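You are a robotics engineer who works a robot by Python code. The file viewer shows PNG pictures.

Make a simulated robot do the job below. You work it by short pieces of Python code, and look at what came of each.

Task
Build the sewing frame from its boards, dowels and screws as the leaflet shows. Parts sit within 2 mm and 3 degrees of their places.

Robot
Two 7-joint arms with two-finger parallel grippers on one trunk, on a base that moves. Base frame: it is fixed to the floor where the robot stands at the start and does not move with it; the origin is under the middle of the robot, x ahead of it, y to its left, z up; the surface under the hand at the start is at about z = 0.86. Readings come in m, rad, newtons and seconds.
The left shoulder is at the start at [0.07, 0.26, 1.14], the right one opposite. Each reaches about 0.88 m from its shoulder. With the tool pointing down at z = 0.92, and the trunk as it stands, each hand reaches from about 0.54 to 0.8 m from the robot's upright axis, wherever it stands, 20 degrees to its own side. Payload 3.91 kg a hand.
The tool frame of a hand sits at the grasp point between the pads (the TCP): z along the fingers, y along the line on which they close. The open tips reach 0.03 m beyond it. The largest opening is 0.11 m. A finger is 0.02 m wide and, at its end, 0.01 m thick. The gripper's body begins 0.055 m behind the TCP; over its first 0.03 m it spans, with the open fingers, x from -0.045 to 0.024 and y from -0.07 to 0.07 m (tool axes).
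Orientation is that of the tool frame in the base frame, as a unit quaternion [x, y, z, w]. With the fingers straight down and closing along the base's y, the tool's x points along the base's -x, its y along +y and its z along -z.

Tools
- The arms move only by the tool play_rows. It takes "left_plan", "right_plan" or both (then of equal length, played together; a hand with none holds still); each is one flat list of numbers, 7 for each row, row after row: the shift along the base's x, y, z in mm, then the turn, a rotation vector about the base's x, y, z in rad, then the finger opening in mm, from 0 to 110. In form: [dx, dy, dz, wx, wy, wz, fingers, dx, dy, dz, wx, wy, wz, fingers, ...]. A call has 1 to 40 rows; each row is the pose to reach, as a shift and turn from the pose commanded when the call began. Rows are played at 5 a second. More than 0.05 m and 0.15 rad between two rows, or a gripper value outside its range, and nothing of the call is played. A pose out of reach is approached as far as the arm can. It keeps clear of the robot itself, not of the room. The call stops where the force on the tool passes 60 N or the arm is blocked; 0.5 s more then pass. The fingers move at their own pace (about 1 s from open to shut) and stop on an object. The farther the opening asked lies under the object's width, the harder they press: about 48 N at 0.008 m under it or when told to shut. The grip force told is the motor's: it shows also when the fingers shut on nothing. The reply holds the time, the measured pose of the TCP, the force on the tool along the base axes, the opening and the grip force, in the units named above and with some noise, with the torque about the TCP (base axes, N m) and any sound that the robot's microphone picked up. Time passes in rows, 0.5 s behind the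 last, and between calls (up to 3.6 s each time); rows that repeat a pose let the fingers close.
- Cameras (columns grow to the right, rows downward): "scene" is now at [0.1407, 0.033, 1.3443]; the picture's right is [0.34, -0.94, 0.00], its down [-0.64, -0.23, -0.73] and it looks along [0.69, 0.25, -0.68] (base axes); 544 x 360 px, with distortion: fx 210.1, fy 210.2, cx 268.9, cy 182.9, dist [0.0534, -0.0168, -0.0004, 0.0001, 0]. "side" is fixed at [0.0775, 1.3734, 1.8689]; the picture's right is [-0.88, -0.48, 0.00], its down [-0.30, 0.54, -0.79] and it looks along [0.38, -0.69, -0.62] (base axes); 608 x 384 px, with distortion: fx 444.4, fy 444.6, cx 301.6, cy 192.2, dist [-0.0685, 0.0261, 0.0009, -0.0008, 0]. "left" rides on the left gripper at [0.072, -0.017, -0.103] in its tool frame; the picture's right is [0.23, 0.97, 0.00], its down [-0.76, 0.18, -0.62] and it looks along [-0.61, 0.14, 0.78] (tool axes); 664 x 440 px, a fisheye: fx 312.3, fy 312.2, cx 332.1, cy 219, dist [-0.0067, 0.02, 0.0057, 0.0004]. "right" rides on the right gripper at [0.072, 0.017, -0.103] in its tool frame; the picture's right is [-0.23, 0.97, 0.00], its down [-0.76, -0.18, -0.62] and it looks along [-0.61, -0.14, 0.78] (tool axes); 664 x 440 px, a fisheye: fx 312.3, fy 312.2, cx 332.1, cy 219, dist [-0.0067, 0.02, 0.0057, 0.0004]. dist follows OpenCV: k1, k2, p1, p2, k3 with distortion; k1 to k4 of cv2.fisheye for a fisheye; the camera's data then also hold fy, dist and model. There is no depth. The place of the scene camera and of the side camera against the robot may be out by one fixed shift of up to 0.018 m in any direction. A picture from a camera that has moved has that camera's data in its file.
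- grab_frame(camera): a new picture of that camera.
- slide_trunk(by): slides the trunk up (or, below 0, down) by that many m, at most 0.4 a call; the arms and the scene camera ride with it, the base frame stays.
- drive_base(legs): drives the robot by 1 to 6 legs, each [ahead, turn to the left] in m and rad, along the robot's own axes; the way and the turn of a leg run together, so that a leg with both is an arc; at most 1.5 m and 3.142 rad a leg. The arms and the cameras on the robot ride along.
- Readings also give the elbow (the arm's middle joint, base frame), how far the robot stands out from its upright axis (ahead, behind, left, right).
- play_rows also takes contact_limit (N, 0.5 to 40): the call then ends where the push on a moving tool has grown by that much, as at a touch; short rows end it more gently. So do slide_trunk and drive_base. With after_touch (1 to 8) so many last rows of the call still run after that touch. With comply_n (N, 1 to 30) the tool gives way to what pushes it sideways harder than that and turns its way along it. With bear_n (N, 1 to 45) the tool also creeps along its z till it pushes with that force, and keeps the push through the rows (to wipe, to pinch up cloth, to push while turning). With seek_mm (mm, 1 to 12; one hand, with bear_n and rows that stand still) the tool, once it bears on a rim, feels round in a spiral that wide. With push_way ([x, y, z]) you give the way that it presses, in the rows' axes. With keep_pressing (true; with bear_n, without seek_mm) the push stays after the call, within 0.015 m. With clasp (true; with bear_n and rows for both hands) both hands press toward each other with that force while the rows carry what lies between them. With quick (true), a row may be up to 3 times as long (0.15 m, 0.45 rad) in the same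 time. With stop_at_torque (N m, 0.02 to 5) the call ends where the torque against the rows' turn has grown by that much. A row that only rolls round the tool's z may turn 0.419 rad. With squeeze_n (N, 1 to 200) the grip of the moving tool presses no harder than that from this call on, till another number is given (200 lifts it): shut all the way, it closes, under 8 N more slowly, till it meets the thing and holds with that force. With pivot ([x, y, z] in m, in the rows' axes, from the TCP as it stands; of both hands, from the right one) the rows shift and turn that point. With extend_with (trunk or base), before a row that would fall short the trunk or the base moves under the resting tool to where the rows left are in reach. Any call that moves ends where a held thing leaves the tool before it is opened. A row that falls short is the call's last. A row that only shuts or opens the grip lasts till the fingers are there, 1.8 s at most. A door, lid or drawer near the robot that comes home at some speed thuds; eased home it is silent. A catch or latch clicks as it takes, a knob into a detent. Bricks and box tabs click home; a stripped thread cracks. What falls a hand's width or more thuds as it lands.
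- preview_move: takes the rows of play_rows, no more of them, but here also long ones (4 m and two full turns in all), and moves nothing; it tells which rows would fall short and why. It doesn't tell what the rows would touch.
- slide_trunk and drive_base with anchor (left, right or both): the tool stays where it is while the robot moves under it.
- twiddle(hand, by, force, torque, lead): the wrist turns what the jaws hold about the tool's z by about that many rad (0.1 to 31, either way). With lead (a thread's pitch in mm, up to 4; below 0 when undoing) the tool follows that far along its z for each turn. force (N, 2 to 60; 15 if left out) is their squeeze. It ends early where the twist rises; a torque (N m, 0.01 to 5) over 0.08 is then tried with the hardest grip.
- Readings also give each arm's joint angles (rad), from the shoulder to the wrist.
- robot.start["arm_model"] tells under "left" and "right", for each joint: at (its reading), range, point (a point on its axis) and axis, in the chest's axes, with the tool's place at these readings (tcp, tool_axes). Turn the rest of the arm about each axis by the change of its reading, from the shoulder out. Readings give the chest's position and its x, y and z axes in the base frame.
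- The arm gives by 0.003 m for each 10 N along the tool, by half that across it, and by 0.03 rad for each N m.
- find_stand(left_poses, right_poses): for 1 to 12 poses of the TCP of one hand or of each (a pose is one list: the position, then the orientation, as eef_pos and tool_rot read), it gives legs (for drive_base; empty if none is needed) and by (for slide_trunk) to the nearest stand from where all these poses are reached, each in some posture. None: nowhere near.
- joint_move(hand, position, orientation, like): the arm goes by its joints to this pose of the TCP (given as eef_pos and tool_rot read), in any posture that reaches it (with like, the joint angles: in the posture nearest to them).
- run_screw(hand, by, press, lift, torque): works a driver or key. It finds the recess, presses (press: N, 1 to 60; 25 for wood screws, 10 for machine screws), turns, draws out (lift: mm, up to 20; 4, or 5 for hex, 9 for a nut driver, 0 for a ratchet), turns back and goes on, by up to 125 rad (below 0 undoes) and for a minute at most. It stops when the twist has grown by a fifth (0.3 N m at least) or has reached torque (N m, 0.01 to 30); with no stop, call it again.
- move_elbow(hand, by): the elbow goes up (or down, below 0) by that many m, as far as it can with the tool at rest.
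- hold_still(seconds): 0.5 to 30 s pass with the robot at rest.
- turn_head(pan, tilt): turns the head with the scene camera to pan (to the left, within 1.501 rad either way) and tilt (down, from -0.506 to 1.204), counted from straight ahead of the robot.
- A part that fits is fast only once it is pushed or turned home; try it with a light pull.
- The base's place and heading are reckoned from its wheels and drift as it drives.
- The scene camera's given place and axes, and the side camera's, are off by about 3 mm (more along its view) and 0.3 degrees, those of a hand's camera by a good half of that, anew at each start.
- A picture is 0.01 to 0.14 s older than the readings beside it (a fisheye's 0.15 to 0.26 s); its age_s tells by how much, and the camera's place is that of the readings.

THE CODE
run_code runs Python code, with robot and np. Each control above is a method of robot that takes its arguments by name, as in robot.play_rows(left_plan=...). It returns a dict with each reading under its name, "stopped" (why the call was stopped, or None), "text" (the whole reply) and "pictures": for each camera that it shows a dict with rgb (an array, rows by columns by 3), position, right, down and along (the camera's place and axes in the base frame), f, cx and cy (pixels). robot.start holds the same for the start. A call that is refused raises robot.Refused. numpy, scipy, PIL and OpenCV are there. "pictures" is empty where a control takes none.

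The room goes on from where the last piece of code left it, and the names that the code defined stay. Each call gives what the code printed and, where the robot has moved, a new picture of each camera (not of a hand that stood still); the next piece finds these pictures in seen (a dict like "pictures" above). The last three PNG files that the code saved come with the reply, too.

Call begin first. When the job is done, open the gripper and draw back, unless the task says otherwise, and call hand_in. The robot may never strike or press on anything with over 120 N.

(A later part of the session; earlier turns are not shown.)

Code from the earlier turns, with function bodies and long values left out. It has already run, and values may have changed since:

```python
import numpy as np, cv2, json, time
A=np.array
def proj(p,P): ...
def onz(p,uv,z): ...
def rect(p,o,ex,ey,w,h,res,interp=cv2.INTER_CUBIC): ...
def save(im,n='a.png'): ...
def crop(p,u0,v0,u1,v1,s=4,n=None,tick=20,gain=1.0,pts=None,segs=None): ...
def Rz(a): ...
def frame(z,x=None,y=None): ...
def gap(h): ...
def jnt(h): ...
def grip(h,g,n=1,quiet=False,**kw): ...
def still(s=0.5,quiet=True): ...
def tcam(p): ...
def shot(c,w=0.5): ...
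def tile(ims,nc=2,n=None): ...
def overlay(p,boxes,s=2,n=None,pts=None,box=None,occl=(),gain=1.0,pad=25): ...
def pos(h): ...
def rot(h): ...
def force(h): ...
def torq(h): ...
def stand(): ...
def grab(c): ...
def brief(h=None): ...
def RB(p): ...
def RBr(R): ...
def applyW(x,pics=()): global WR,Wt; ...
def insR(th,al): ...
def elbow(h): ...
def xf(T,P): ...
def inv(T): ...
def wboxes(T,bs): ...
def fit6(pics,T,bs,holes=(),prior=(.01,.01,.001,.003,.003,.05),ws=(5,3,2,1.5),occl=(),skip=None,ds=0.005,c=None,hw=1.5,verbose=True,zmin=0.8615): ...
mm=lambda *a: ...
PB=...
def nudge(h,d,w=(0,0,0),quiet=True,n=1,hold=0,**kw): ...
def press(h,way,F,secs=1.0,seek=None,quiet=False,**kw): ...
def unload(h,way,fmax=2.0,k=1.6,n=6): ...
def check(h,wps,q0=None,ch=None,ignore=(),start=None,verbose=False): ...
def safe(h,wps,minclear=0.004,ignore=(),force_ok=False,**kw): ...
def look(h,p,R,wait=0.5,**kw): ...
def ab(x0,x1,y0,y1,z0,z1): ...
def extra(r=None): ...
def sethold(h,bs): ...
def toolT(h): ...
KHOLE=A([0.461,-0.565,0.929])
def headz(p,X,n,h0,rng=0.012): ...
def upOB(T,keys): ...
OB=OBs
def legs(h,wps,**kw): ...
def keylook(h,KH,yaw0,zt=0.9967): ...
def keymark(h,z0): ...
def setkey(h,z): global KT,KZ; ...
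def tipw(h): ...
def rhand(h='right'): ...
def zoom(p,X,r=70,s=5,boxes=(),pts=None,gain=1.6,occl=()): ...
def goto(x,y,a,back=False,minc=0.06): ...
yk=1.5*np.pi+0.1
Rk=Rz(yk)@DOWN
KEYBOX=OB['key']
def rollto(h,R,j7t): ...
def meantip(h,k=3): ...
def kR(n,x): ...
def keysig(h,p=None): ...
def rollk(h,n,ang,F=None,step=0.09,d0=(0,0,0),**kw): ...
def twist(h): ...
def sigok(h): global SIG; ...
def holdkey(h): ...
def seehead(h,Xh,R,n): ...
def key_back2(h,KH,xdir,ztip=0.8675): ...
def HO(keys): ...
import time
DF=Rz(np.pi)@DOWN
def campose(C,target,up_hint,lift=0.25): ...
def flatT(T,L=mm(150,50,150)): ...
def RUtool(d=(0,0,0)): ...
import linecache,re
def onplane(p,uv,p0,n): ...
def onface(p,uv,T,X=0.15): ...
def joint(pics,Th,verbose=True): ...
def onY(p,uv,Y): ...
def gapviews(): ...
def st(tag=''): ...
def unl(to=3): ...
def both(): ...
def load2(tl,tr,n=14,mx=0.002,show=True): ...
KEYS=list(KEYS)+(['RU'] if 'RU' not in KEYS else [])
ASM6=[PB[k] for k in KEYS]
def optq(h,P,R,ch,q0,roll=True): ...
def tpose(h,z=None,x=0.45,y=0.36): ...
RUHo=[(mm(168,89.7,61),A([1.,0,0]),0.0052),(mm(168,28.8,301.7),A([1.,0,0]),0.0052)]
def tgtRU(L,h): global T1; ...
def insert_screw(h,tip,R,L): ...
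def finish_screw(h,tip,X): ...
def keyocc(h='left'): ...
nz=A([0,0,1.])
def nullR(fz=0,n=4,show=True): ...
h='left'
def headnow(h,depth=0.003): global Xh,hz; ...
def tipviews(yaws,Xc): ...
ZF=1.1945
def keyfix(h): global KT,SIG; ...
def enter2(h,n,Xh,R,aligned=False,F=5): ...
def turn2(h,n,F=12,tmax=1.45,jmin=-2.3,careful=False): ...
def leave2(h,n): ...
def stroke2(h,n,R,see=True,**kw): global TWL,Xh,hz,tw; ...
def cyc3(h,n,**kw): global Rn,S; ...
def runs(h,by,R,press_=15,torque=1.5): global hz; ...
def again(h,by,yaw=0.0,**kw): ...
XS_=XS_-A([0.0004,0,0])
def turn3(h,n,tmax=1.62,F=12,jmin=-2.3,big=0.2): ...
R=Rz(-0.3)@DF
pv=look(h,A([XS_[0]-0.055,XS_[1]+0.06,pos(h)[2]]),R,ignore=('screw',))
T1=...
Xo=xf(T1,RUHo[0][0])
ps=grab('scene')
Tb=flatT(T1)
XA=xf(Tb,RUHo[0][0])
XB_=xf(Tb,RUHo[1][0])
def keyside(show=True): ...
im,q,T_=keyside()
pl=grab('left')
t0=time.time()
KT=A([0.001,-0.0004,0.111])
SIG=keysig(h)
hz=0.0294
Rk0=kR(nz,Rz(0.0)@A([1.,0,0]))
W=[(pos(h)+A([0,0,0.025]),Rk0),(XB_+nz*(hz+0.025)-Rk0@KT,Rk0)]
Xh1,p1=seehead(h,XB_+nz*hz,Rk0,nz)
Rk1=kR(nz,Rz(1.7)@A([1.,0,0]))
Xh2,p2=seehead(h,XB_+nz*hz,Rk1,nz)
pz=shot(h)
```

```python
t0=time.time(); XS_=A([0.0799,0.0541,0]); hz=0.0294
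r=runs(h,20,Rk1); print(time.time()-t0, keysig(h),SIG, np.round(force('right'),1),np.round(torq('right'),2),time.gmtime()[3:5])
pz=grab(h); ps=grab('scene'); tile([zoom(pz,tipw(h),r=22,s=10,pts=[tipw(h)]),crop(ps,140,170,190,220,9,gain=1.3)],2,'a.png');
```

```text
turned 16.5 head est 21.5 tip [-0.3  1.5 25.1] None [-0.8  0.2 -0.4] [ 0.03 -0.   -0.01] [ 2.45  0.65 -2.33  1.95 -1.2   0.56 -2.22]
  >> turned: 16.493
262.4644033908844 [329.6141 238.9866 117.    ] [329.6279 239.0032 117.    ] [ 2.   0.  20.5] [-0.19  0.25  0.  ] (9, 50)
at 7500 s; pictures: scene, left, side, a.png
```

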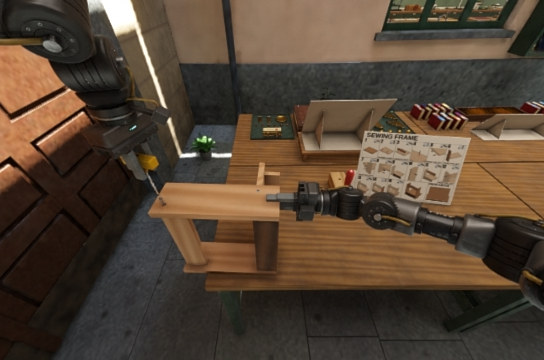

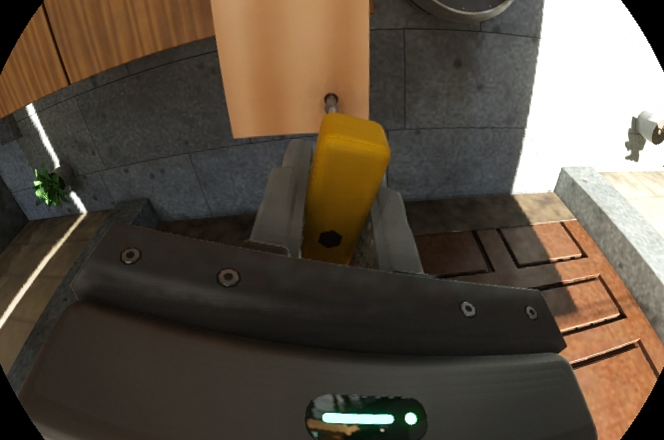

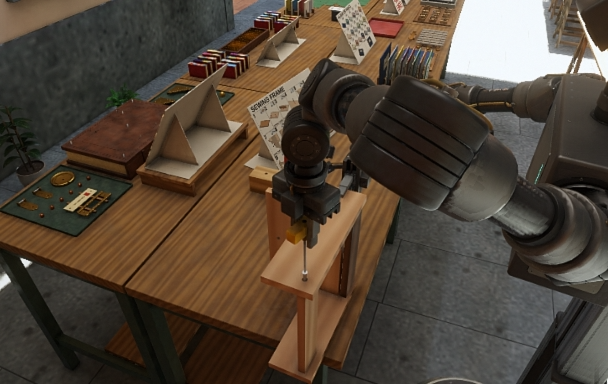

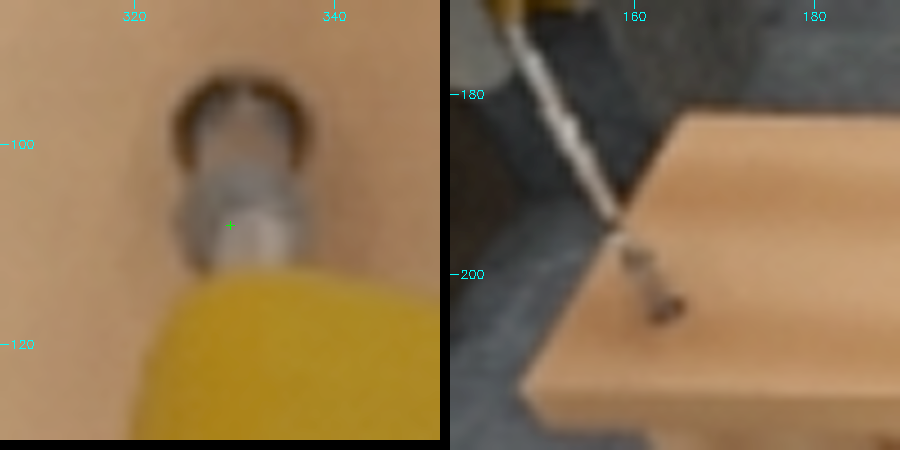

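```python
t0=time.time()
def after(h):
    global hz,XS_
    t=meantip(h,2); hz=(hz+t[2]-ZF-0.0023)/2; XS_=XS_+0.5*np.r_[np.clip(t[:2]-XS_[:2],-0.002,0.002),0]; print('  head ~%.1f'%(hz*1000),np.round(XS_,4),keysig(h),np.round(force('right'),1))
hz=0.0225; XS_=XS_+A([0,0.0008,0])
r=again(h,20); 
if not r['stopped']:
    after(h); r=again(h,20)
    if not r['stopped']: after(h)
print(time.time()-t0,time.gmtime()[3:5])
pz=grab(h); ps=grab('scene'); tile([zoom(pz,tipw(h),r=22,s=10,pts=[tipw(h)]),crop(ps,140,170,190,220,9,gain=1.3)],2,'a.png');
```

```text
turned 16.1 head est 14.8 tip [-0.8  0.8 16.9] None [ 0.   0.6 -1. ] [-0.01  0.02 -0.01] [ 2.4   0.68 -2.28  1.96 -1.23  0.52 -2.33]
  >> turned: 16.109
  head ~14.6 [0.0795 0.0553 0.    ] [329.7309 238.9323 116.    ] [-0.3 -0.3 20.8]
turned 11.7 head est 9.1 tip [-0.   0.1 11.9] None [-0.2  0.9  0.2] [-0.   -0.01  0.03] [ 2.38  0.69 -2.24  1.96 -1.25  0.5  -2.33]
  >> turned: 11.694
  head ~9.3 [0.0795 0.0554 0.    ] [329.7264 238.793  116.    ] [-0.3 -0.2 20.6]
416.7323319911957 (9, 57)
at 7636 s; pictures: scene, left, side, a.png
```

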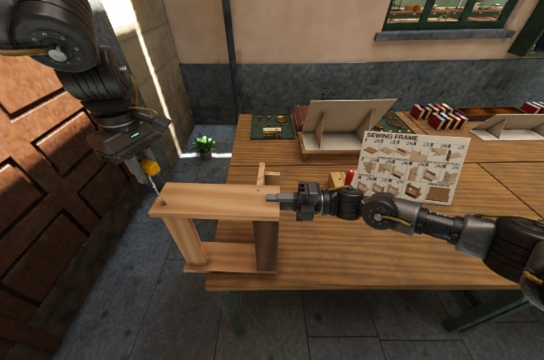

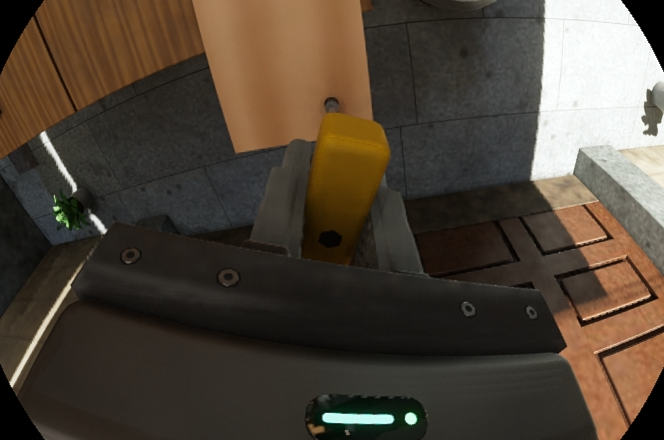

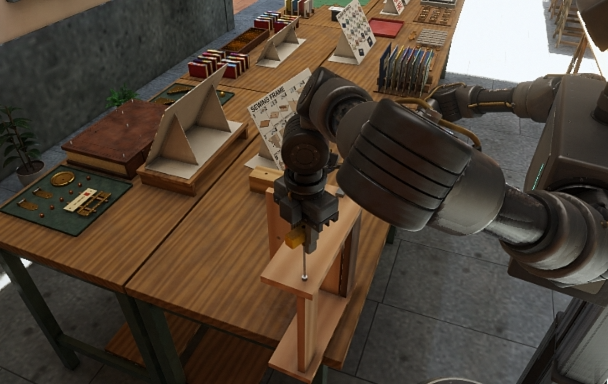

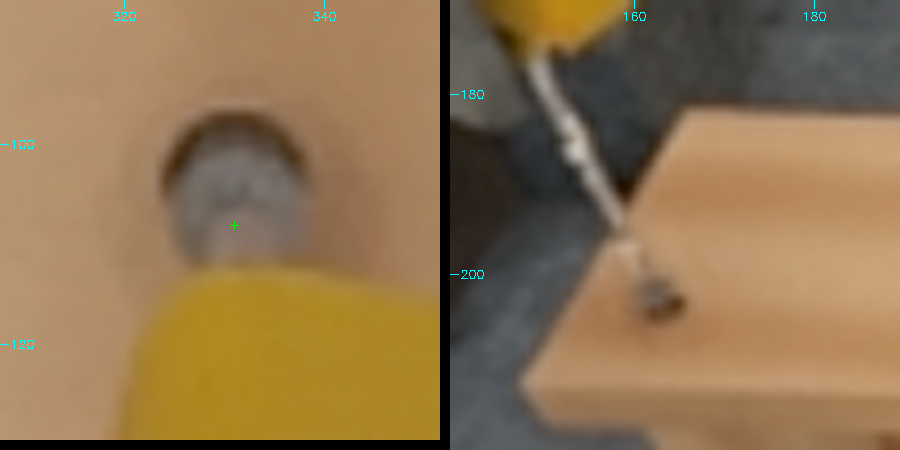

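```python
t0=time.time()
r=again(h,22,torque=1.5)
if not r['stopped']: after(h)
brief(h); print(keysig(h),np.round(force('right'),1),np.round(torq('right'),2),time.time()-t0,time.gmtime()[3:5])
pz=grab(h); ps=grab('scene'); tile([zoom(pz,tipw(h),r=22,s=10,pts=[tipw(h)]),crop(ps,140,170,190,220,9,gain=1.3)],2,'a.png');
```

```text
turned 11.7 head est 3.7 tip [ 1.6 -0.1  6. ] None [-0.5  1.1 -0.6] [-0.02  0.02  0.02] [ 2.36  0.7  -2.23  1.96 -1.26  0.49 -2.32]
  >> turned: 11.676
  head ~3.6 [0.0804 0.0554 0.    ] [329.7766 238.7965 116.    ] [-0.6 -0.5 21. ]
left p [0.0808 0.0559 1.3111] z [ 0.004  0.005 -1.   ] x [-0.409 -0.913 -0.006] gap 0.0211 42.6 F [-0.2 -0.1 -1.2] T [-0.01  0.    0.01] j [ 2.36  0.7  -2.23  1.96 -1.26  0.49 -2.31]
[329.7707 238.7951 116.    ] [-0.6 -0.5 21. ] [-0.26  0.22 -0.11] 162.4814772605896 (10, 0)
at 7696 s; pictures: scene, left, side, a.png
```

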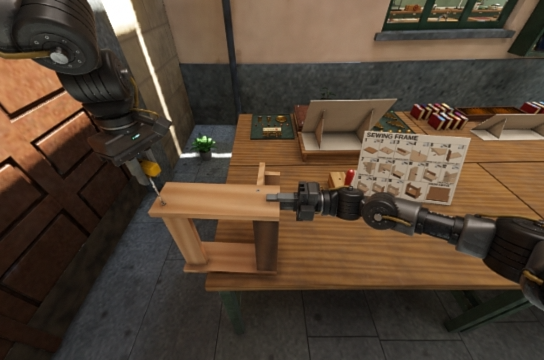

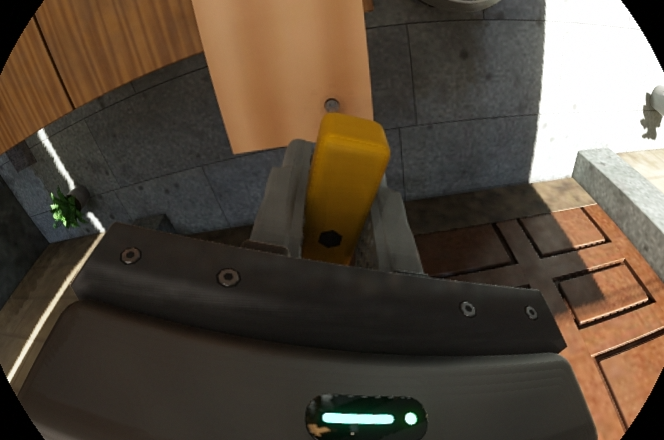

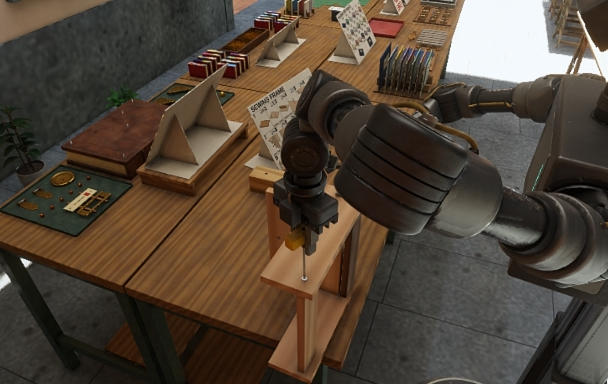

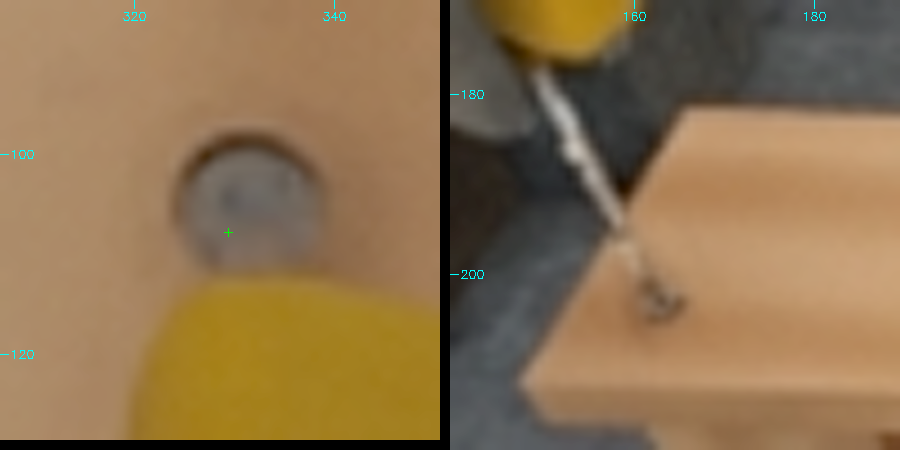

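```python
t0=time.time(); XS_=XS_-A([0.0004,0,0])
r=again(h,14,torque=1.5)
brief(h); print(keysig(h),np.round(force('right'),1),np.round(torq('right'),2),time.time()-t0,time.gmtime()[3:5])
pz=grab(h); ps=grab('scene'); tile([zoom(pz,tipw(h),r=22,s=10,pts=[tipw(h)]),crop(ps,140,170,190,220,9,gain=1.3)],2,'a.png');
```

```text
turned 6.0 head est 0.7 tip [ 0.9 -0.  -2.8] the grip bears no more twist [0.1 0.6 1.6] [ 0.03  0.05 -0.63] [ 2.35  0.69 -2.26  1.96 -1.24  0.49 -1.25]
  >> turned: 6.004
left p [0.0812 0.0545 1.3027] z [-0.011  0.013 -1.   ] x [ 0.592 -0.805 -0.017] gap 0.0211 43.5 F [0.1 0.6 1.6] T [ 0.03  0.05 -0.63] j [ 2.35  0.69 -2.26  1.96 -1.24  0.49 -1.25]
STOPPED: the grip bears no more twist
[330.039  238.5607 116.    ] [-0.2  0.2 20.9] [-0.32  0.31 -0.16] 117.09842157363892 (10, 2)
at 7738 s; pictures: scene, left, side, a.png
```

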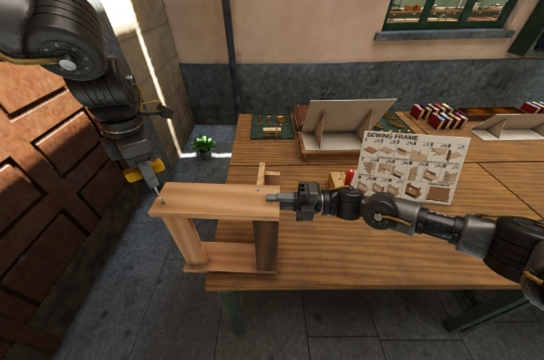

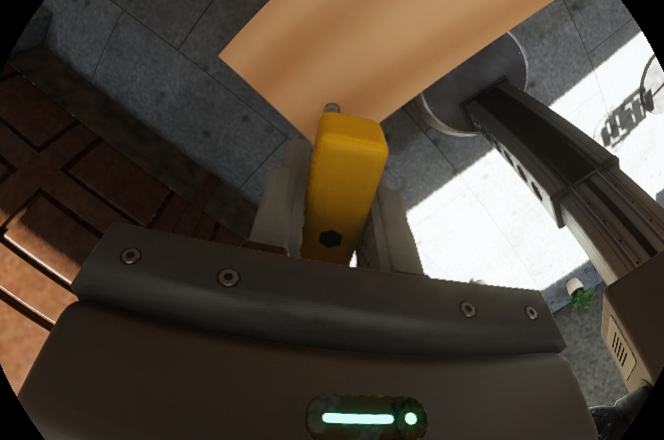

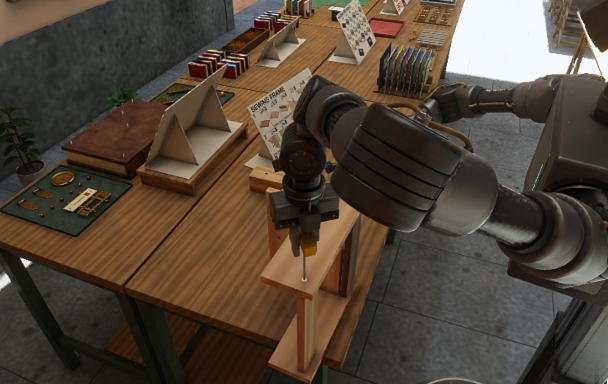

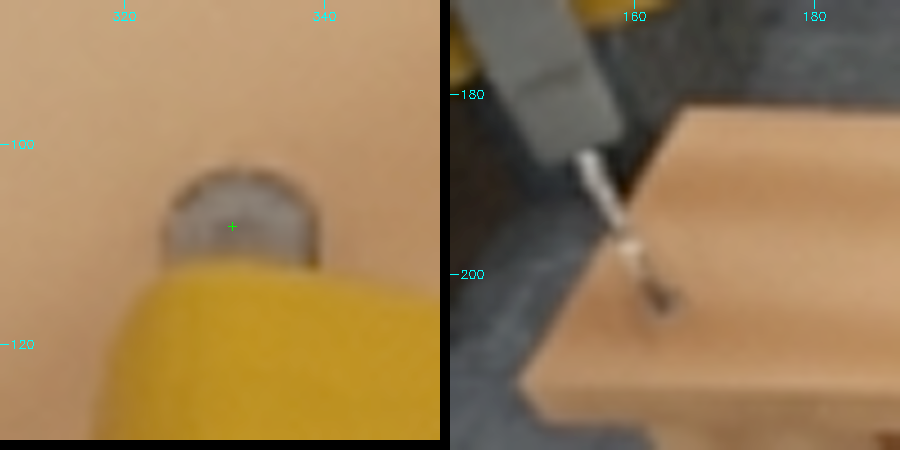

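```python
t0=time.time()
def turn3(h,n,tmax=1.62,F=12,jmin=-2.45,big=0.08):
    tot=0; tw=twist(h)
    while jnt(h)[6]>jmin+0.04:
        st_=big if tw<1.25 else 0.04
        f=A(force(h)); fl=f-n*(f@n)
        r=rollk(h,n,st_,F,0.04,d0=np.clip(fl*0.0003,-0.0008,0.0008) if np.linalg.norm(fl)>1.2 else (0,0,0)); tot+=st_; tw=twist(h)
        if tw>1.2: tw=(tw+twist(h))/2
        print('  %.2f tw %.2f gap %.1f tip %.1f j7 %.2f'%(tot,tw,gap(h)*1000,(tipw(h)[2]-ZF)*1000,jnt(h)[6]),np.round(force(h),1),'R',np.round(force('right'),1),round(torq('right')[2],2))
        if r['stopped'] or 'crack' in r['text']: print(r['stopped']); extra(); break
        if tw>tmax or (tw<0.2 and tot>0.6) or gap(h)>0.0232: break
    return tot,tw
press(h,-nz,11,secs=0.8,quiet=True)
tot,tw=turn3(h,nz,tmax=1.68,F=11); print(np.round(jnt(h),2),time.time()-t0)
```

```text
0.08 tw -0.02 gap 21.0 tip -2.7 j7 -1.31 [-0.6  0.2 10.2] R [ 1.8  1.1 20.2] -0.1
  0.16 tw 0.39 gap 21.0 tip -2.7 j7 -1.38 [-0.8 -0.6 10.2] R [ 1.8  1.2 20.2] -0.09
  0.24 tw 1.49 gap 21.0 tip -2.8 j7 -1.42 [-0.6 -1.   9.9] R [ 1.4  1.2 19.7] -0.12
  0.28 tw 1.83 gap 21.7 tip -2.9 j7 -1.45 [-0.3 -1.3  9.5] R [ 1.6  1.3 19.9] -0.18
[ 2.35  0.69 -2.26  1.96 -1.23  0.48 -1.45] 25.24239945411682
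at 7746 s; pictures: scene, left, side
```

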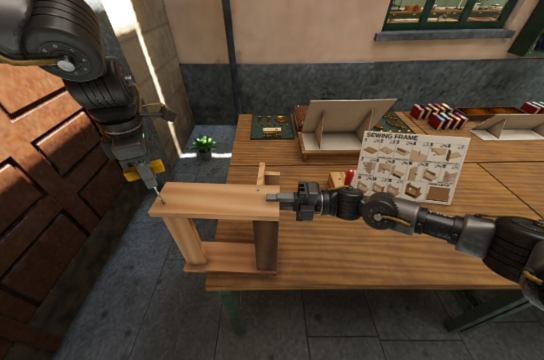

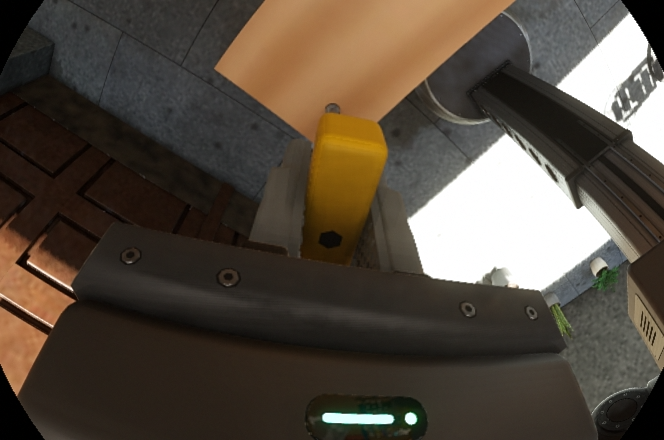

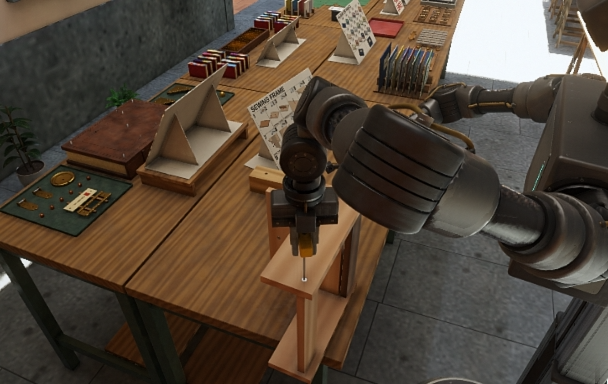

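```python
for i in range(6):
    t=twist(h); print(round(t,2),np.round(force(h),1))
    if t<0.12: break
    rollk(h,nz,-max(0.02,t*0.03))
unload(h,-nz,2.5); still(0.5); print(np.round(force(h),1))
nudge(h,nz*0.005,n=5); nudge(h,nz*0.045,n=6); print(keysig(h),SIG,gap(h)); OB.pop('screw',None)
nullR(fz=10,n=3); nullR(fz=0,n=4)
for g_ in (12,17,21,30,44): grip('right',g_,2,quiet=True); print(g_,gap('right'),np.round(force('right'),1))
r=nudge('right',-rot('right')[:,2]*0.07,n=14,contact_limit=5); print(r['stopped']); OB.pop('RH',None); brief('right')
```

```text
1.88 [-0.4 -0.9  9.7]
0.61 [-0.7 -1.   9.8]
0.16 [-0.6 -0.2  9.9]
-0.01 [-0.1 -0.3 10.3]
[ 0.6 -0.2  0.9]
[329.7644 239.4018 116.    ] [329.6279 239.0032 117.    ] 0.0212
  R [-0.6 -0.4 21.1] [-0.29  0.29 -0.14]
  R [-0.1  0.8 14.3] [-0.18  0.14 -0.15]
  R [-0.   0.8 12.2] [-0.12  0.11 -0.16]
  R [-0.7 -0.9 10.4] [-0.09  0.08 -0.11]
  R [1.5 1.4 4.3] [-0.01  0.   -0.12]
  R [-0.6 -0.2  2.5] [ 0.01 -0.05 -0.17]
  R [-0.9  0.   0.2] [ 0.05 -0.05 -0.11]
12 0.0178 [-0.7  0.3  0.5]
17 0.018 [-0.6  0.4  0.6]
21 0.0212 [-0.5 -0.1  0. ]
30 0.0301 [-0.1 -0.3 -0.1]
44 0.0438 [ 0.  -0.1  0.1]
None
right p [ 0.0876 -0.3109  1.1867] z [0.044 0.999 0.   ] x [ 0.999 -0.044 -0.001] gap 0.0438 0.1 F [-0.5  0.7  0.8] T [ 0.03 -0.01 -0.02] j [ 1.12  0.65 -1.56  1.62 -0.05  0.66 -0.48]
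at 7773 s; pictures: scene, right, left, side
```

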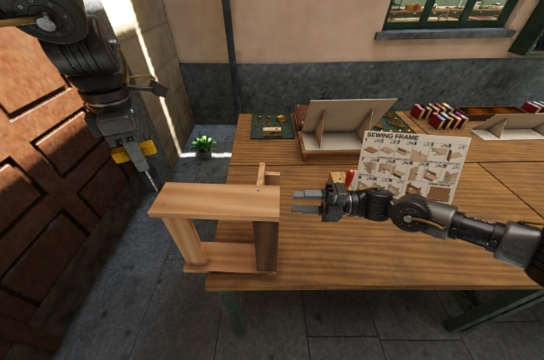

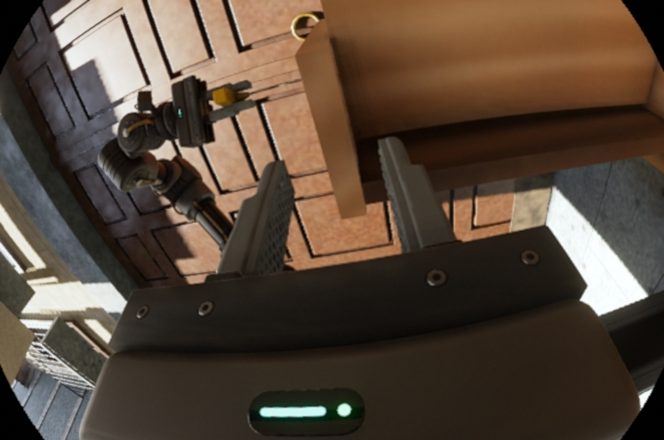

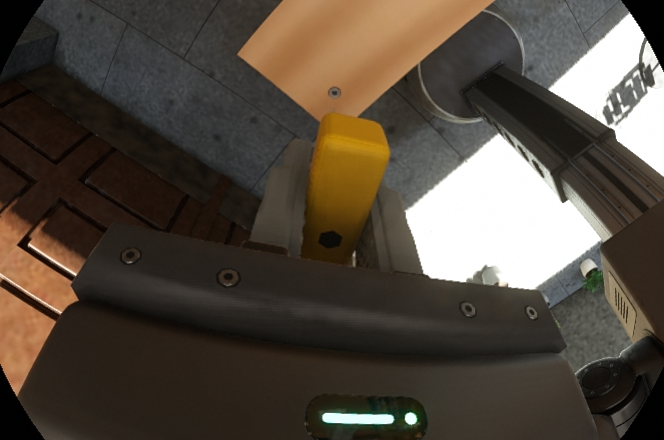

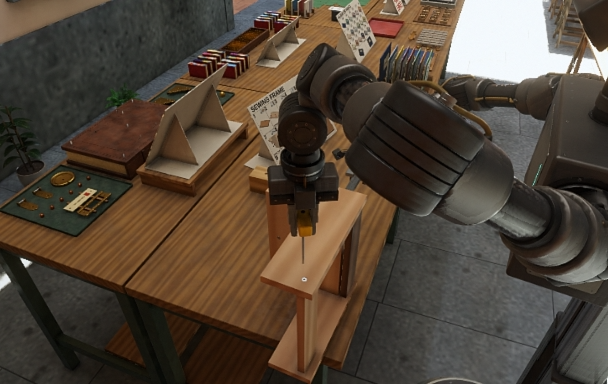

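```python
ims=[]; RSe=frame(Tb[1][:,2],x=Tb[1][:,1])
for X_,Z_ in ((187,-40),(215,0)):
    P=xf(Tb,mm(X_,40,Z_)); safe('right',[(A([pos('right')[0],pos('right')[1],P[2]]),RSe),(P,RSe)],quiet=True,g=6); q=shot('right'); print(np.round(xf(inv(Tb),q['position'])*1000,1))
    T2=fit6([q],Tb,[PB['RU'],PB['base']],c=XA,prior=(.003,.003,.002,.004,.004,.01),occl=rhand('right'),ws=(4,3,2,1.5))
    for L,_,_ in RUHo:
        Xo=xf(T2,L); ims.append(zoom(q,Xo,r=16,s=14,pts=[Xo+T2[1][:,1]*0.008,Xo+T2[1][:,1]*0.008+nz*0.002],gain=1.2))
tile(ims,2,'a.png');
```

```text
[ 169.5  112.  -143.5]
fit n [226] med 0.32 in 0.69 d [-0.1 -1.7 -0.3] [-0.55 -0.17 -0.4 ]
[ 198.   111.9 -102.9]
fit n [140] med 0.10 in 0.92 d [-0.3 -1.2  0.4] [ 0.17  0.08 -0.25]
at 7777 s; pictures: scene, right, side, a.png
```

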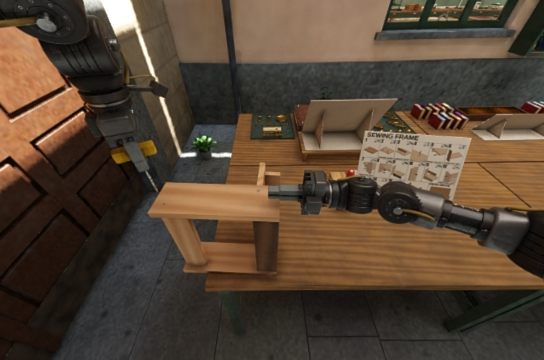

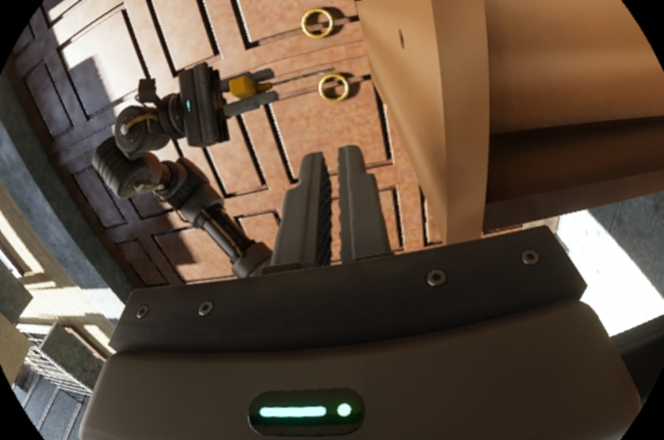

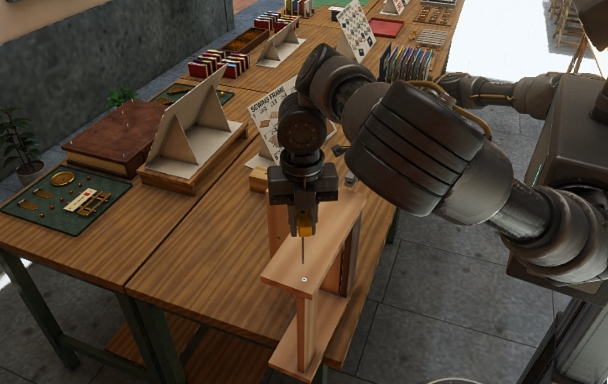

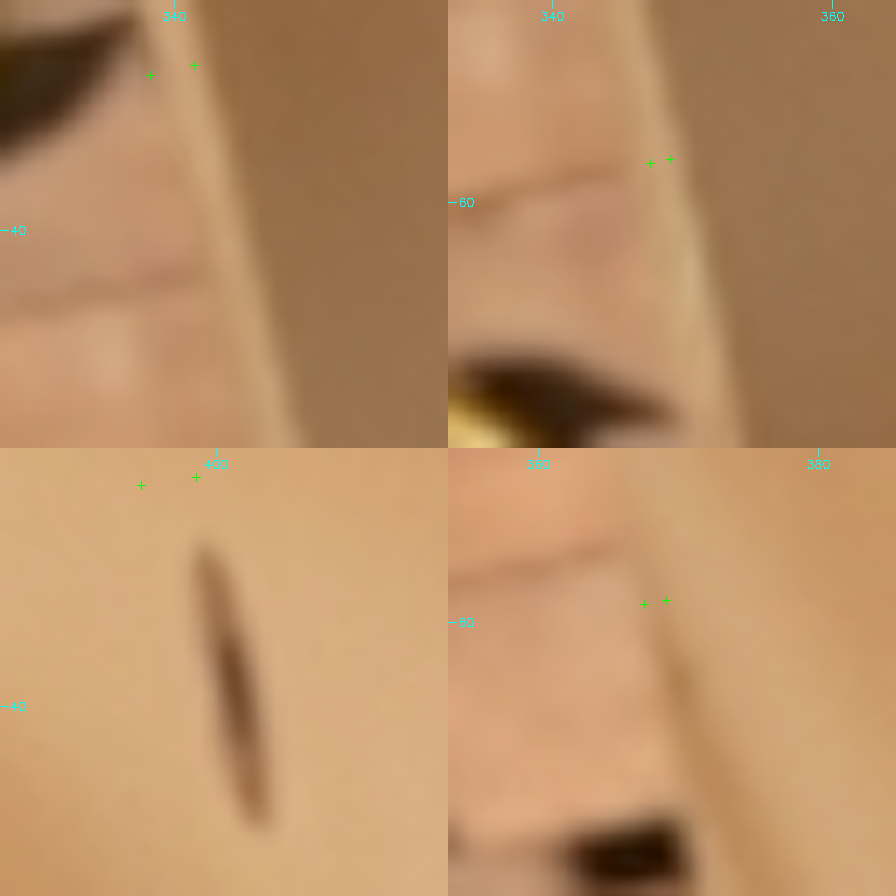

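```python
Pr,Rr_=tpose('right',z=1.33)
W=[(A([0.08,-0.33,1.26]),RSe),(A([0.07,-0.38,1.28]),frame(Tb[1][:,2],x=[0,0,1])),(A([0.05,-0.47,1.33]),insR(1.1,np.deg2rad(55))),(Pr,Rr_)]; print(check('right',W)); legs('right',W,g=30)
Pl=RB([0.50,0.22,1.365]); W=[(Pl,RBr(DF))]; print(check('left',W)); legs('left',W); print(keysig('left'))
goto(-0.275,-0.445,-0.8,minc=0.035)
print(keyfix('left'),KT,keysig('left'))
W=[(A([0.33,-0.52,1.30]),Rz(0.8)@RBr(DF)),(A([0.42,-0.52,1.24]),Rk)]; print(check('left',W)); legs('left',W)
p=shot('left'); save(overlay(p,OB['block']+OB['table'],2,pts=[KHOLE,A([0.372,-0.561,1.058]),tipw('left')],box=(0,0,664,300)),'a.png')
```

```text
{'clear': 0.076, 'part': 'body', 'what': 'RU', 'err': 0.0, 'elbow': 1.294, 'q': array([ 2.36,  0.84, -2.08,  2.02, -1.46,  0.49, -0.5 ]), 'tight': [(5, 0.01)]}
{'clear': 0.046, 'part': 'held', 'what': 'RU', 'err': 0.0, 'elbow': 1.641, 'q': array([ 2.33,  0.46, -2.04,  1.81, -1.32,  0.63, -0.3 ]), 'tight': []}
[329.7481 239.3649 117.    ]
[[0.0, -0.86], [0.28, 0.0], [0.0, 0.17]] ((0.06, 'held', 'RU', array([-0.43, -0.22, -0.11,  1.42])), (0.366, 'body', 'RU', array([-0.43, -0.22, -0.11,  1.42])))
stand [-0.2794 -0.4464 -0.8202  1.4152] None
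True [ 0.001  -0.0004  0.111 ] [329.7645 239.3475 116.    ]
{'clear': 0.076, 'part': 'held', 'what': 'red', 'err': 0.0, 'elbow': 1.536, 'q': array([ 2.12,  0.87, -2.21,  1.56, -1.37,  0.34,  1.54]), 'tight': []}
at 7801 s; pictures: scene, right, left, side, a.png
```

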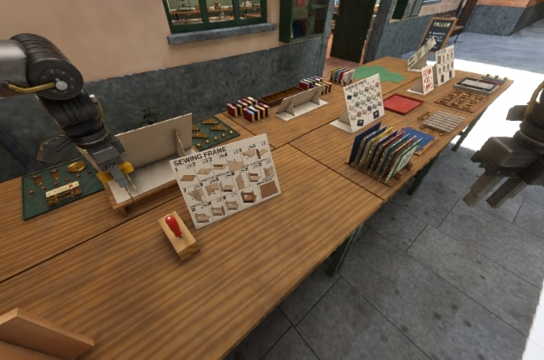

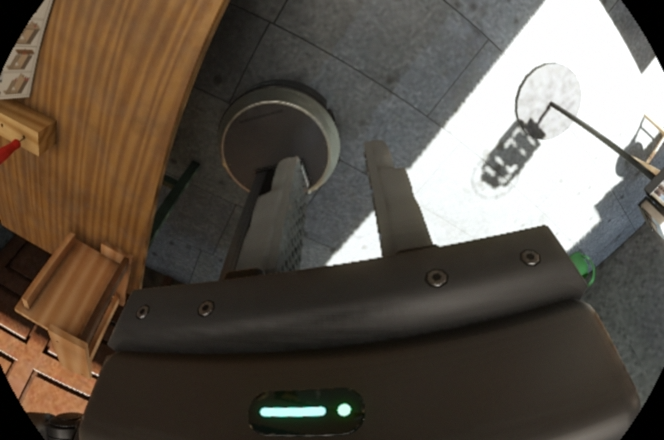

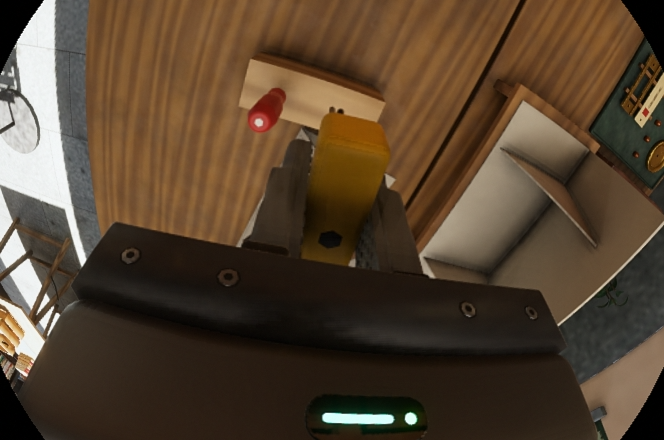

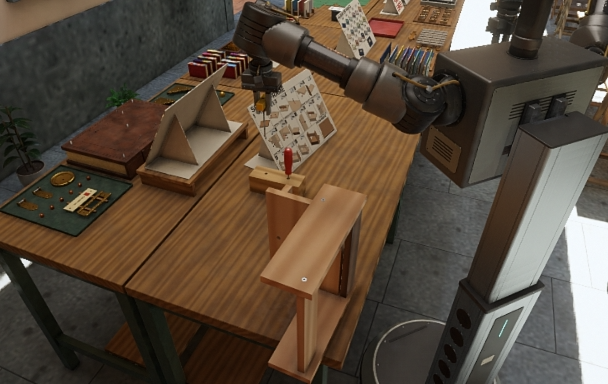

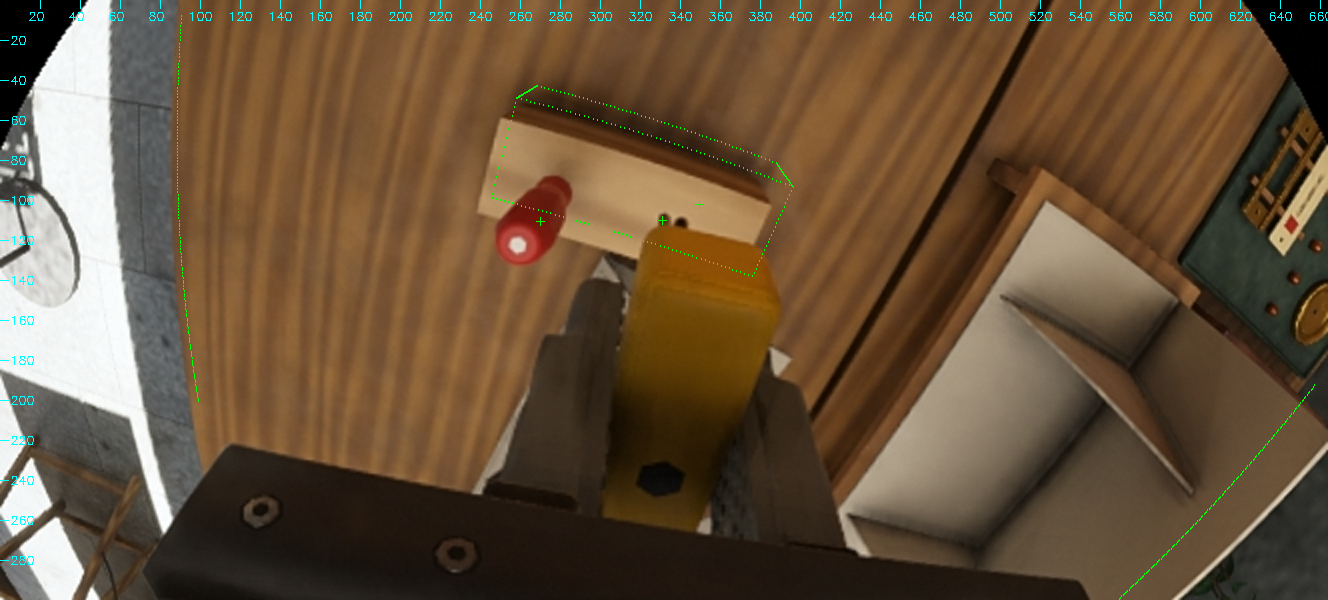

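```python
e1=onz(p,(258.5,122.3),1.058)-A([0.372,-0.561,1.058]); e2=onz(p,(340,111.3),0.929)-KHOLE; print(e1,e2)
applyW([e2[0],e2[1],0],[p]); print(stand())
im,Xkh=key_back2('left',KHOLE,Rk[:,0],ztip=0.869); save(im,'a.png'); brief('left')
```

```text
[-0.0076 -0.0151  0.    ] [-0.0074 -0.0174  0.    ]
[-0.2718 -0.4297 -0.8203  1.4168]
hole [ 0.1 -0.8  0. ] dia 10.5 rms 0.11
key down: tip z 0.874 True [-0.4  0.8 -1. ] [ 0.461 -0.568  0.985]
left p [ 0.4605 -0.5677  0.985 ] z [ 0.001  0.01  -1.   ] x [-0.1    0.995  0.01 ] gap 0.0212 43.4 F [-0.4  0.8 -1. ] T [ 0.02  0.02 -0.01] j [ 1.47  0.6  -2.16  0.98 -0.98  0.27  1.4 ]
STOPPED: stopped in row 14 (left hand): the force on the tool changed by as much as was asked; the commanded pose now lies on the row's line, as far along as the tool got
at 7816 s; pictures: scene, left, side, a.png
```

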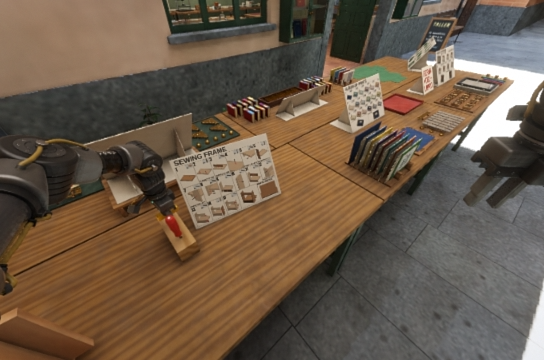

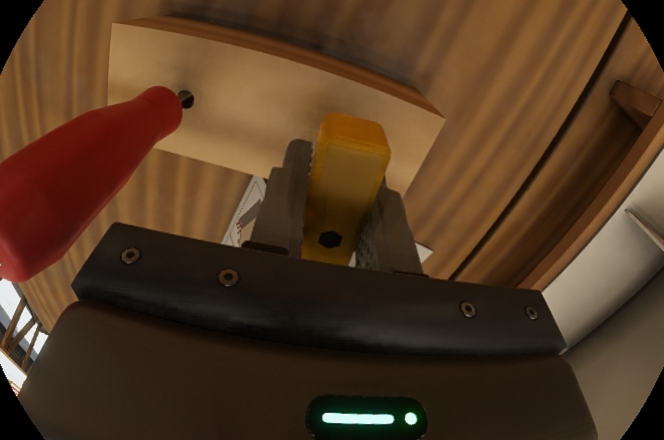

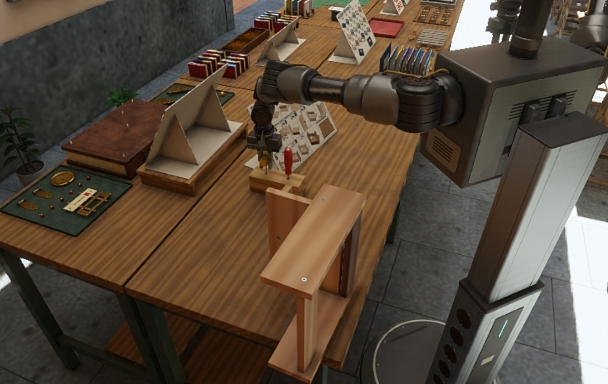

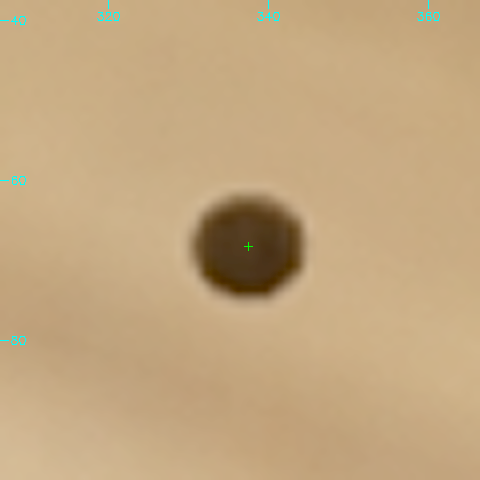

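```python
nudge('left',[0,0.0015,0],n=2); r=nudge('left',[0,0,-0.006],n=8,contact_limit=2.5); print(bool(r['stopped']),tipw('left'),np.round(force('left'),1))
grip('left',26,2,quiet=True); still(0.5); grip('left',36,1,quiet=True); sethold('left',None); nudge('left',[0,0,0.075],n=6); extra()
OB['key']=KEYBOX
p,Xk,ya,im=keylook('left',Xkh,yk); save(im,'a.png'); print(np.round(onz(p,(0,0),1)*0),ya-1.5*np.pi)
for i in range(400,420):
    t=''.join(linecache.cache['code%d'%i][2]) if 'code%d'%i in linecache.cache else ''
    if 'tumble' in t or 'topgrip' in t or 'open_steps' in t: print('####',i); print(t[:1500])
```

```text
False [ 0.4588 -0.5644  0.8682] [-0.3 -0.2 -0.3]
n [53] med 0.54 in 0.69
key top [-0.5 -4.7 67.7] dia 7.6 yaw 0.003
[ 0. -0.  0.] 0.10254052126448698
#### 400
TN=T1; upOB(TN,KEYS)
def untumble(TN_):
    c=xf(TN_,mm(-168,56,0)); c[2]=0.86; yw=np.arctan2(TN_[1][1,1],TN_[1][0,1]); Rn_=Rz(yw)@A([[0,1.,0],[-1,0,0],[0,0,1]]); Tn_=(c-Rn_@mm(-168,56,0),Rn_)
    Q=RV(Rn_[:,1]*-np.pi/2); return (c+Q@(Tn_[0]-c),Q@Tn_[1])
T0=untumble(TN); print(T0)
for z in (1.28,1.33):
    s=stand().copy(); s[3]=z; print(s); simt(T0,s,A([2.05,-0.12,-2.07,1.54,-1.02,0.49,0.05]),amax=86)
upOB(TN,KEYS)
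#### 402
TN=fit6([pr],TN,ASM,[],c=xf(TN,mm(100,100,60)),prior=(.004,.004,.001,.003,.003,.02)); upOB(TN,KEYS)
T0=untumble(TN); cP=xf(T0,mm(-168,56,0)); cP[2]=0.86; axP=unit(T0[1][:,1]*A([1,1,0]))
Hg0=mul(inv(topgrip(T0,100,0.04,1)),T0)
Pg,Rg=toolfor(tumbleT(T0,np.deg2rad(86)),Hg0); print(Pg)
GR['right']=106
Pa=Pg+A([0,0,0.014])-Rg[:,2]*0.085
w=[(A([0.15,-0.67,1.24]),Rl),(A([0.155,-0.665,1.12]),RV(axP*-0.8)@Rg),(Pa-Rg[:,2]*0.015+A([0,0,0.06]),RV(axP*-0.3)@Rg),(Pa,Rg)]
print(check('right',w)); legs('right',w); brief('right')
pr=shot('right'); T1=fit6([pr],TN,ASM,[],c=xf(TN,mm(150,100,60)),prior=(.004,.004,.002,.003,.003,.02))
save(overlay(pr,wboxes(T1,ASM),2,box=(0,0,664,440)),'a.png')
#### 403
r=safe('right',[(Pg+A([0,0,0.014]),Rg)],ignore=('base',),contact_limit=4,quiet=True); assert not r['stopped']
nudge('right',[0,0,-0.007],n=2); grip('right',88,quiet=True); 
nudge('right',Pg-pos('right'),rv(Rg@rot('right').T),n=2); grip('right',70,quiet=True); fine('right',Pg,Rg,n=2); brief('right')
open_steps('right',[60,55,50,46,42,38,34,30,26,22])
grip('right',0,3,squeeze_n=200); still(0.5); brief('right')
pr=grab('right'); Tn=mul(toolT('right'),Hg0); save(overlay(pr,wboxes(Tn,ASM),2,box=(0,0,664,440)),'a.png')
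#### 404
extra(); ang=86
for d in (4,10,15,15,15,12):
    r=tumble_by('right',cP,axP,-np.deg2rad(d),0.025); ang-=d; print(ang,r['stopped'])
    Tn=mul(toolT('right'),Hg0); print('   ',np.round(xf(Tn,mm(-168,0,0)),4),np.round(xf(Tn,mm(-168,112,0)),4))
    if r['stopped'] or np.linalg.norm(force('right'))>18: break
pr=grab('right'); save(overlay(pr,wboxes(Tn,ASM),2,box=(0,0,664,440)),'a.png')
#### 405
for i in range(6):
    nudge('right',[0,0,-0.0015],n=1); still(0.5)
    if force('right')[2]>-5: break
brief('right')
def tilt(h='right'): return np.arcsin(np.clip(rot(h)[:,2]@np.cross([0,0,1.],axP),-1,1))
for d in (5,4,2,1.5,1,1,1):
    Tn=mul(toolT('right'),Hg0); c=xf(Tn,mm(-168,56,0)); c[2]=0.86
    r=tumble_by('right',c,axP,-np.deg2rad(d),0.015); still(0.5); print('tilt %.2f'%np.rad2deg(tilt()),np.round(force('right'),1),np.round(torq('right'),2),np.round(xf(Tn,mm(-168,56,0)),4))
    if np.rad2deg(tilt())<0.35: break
at 7823 s; pictures: scene, left, side, a.png
```

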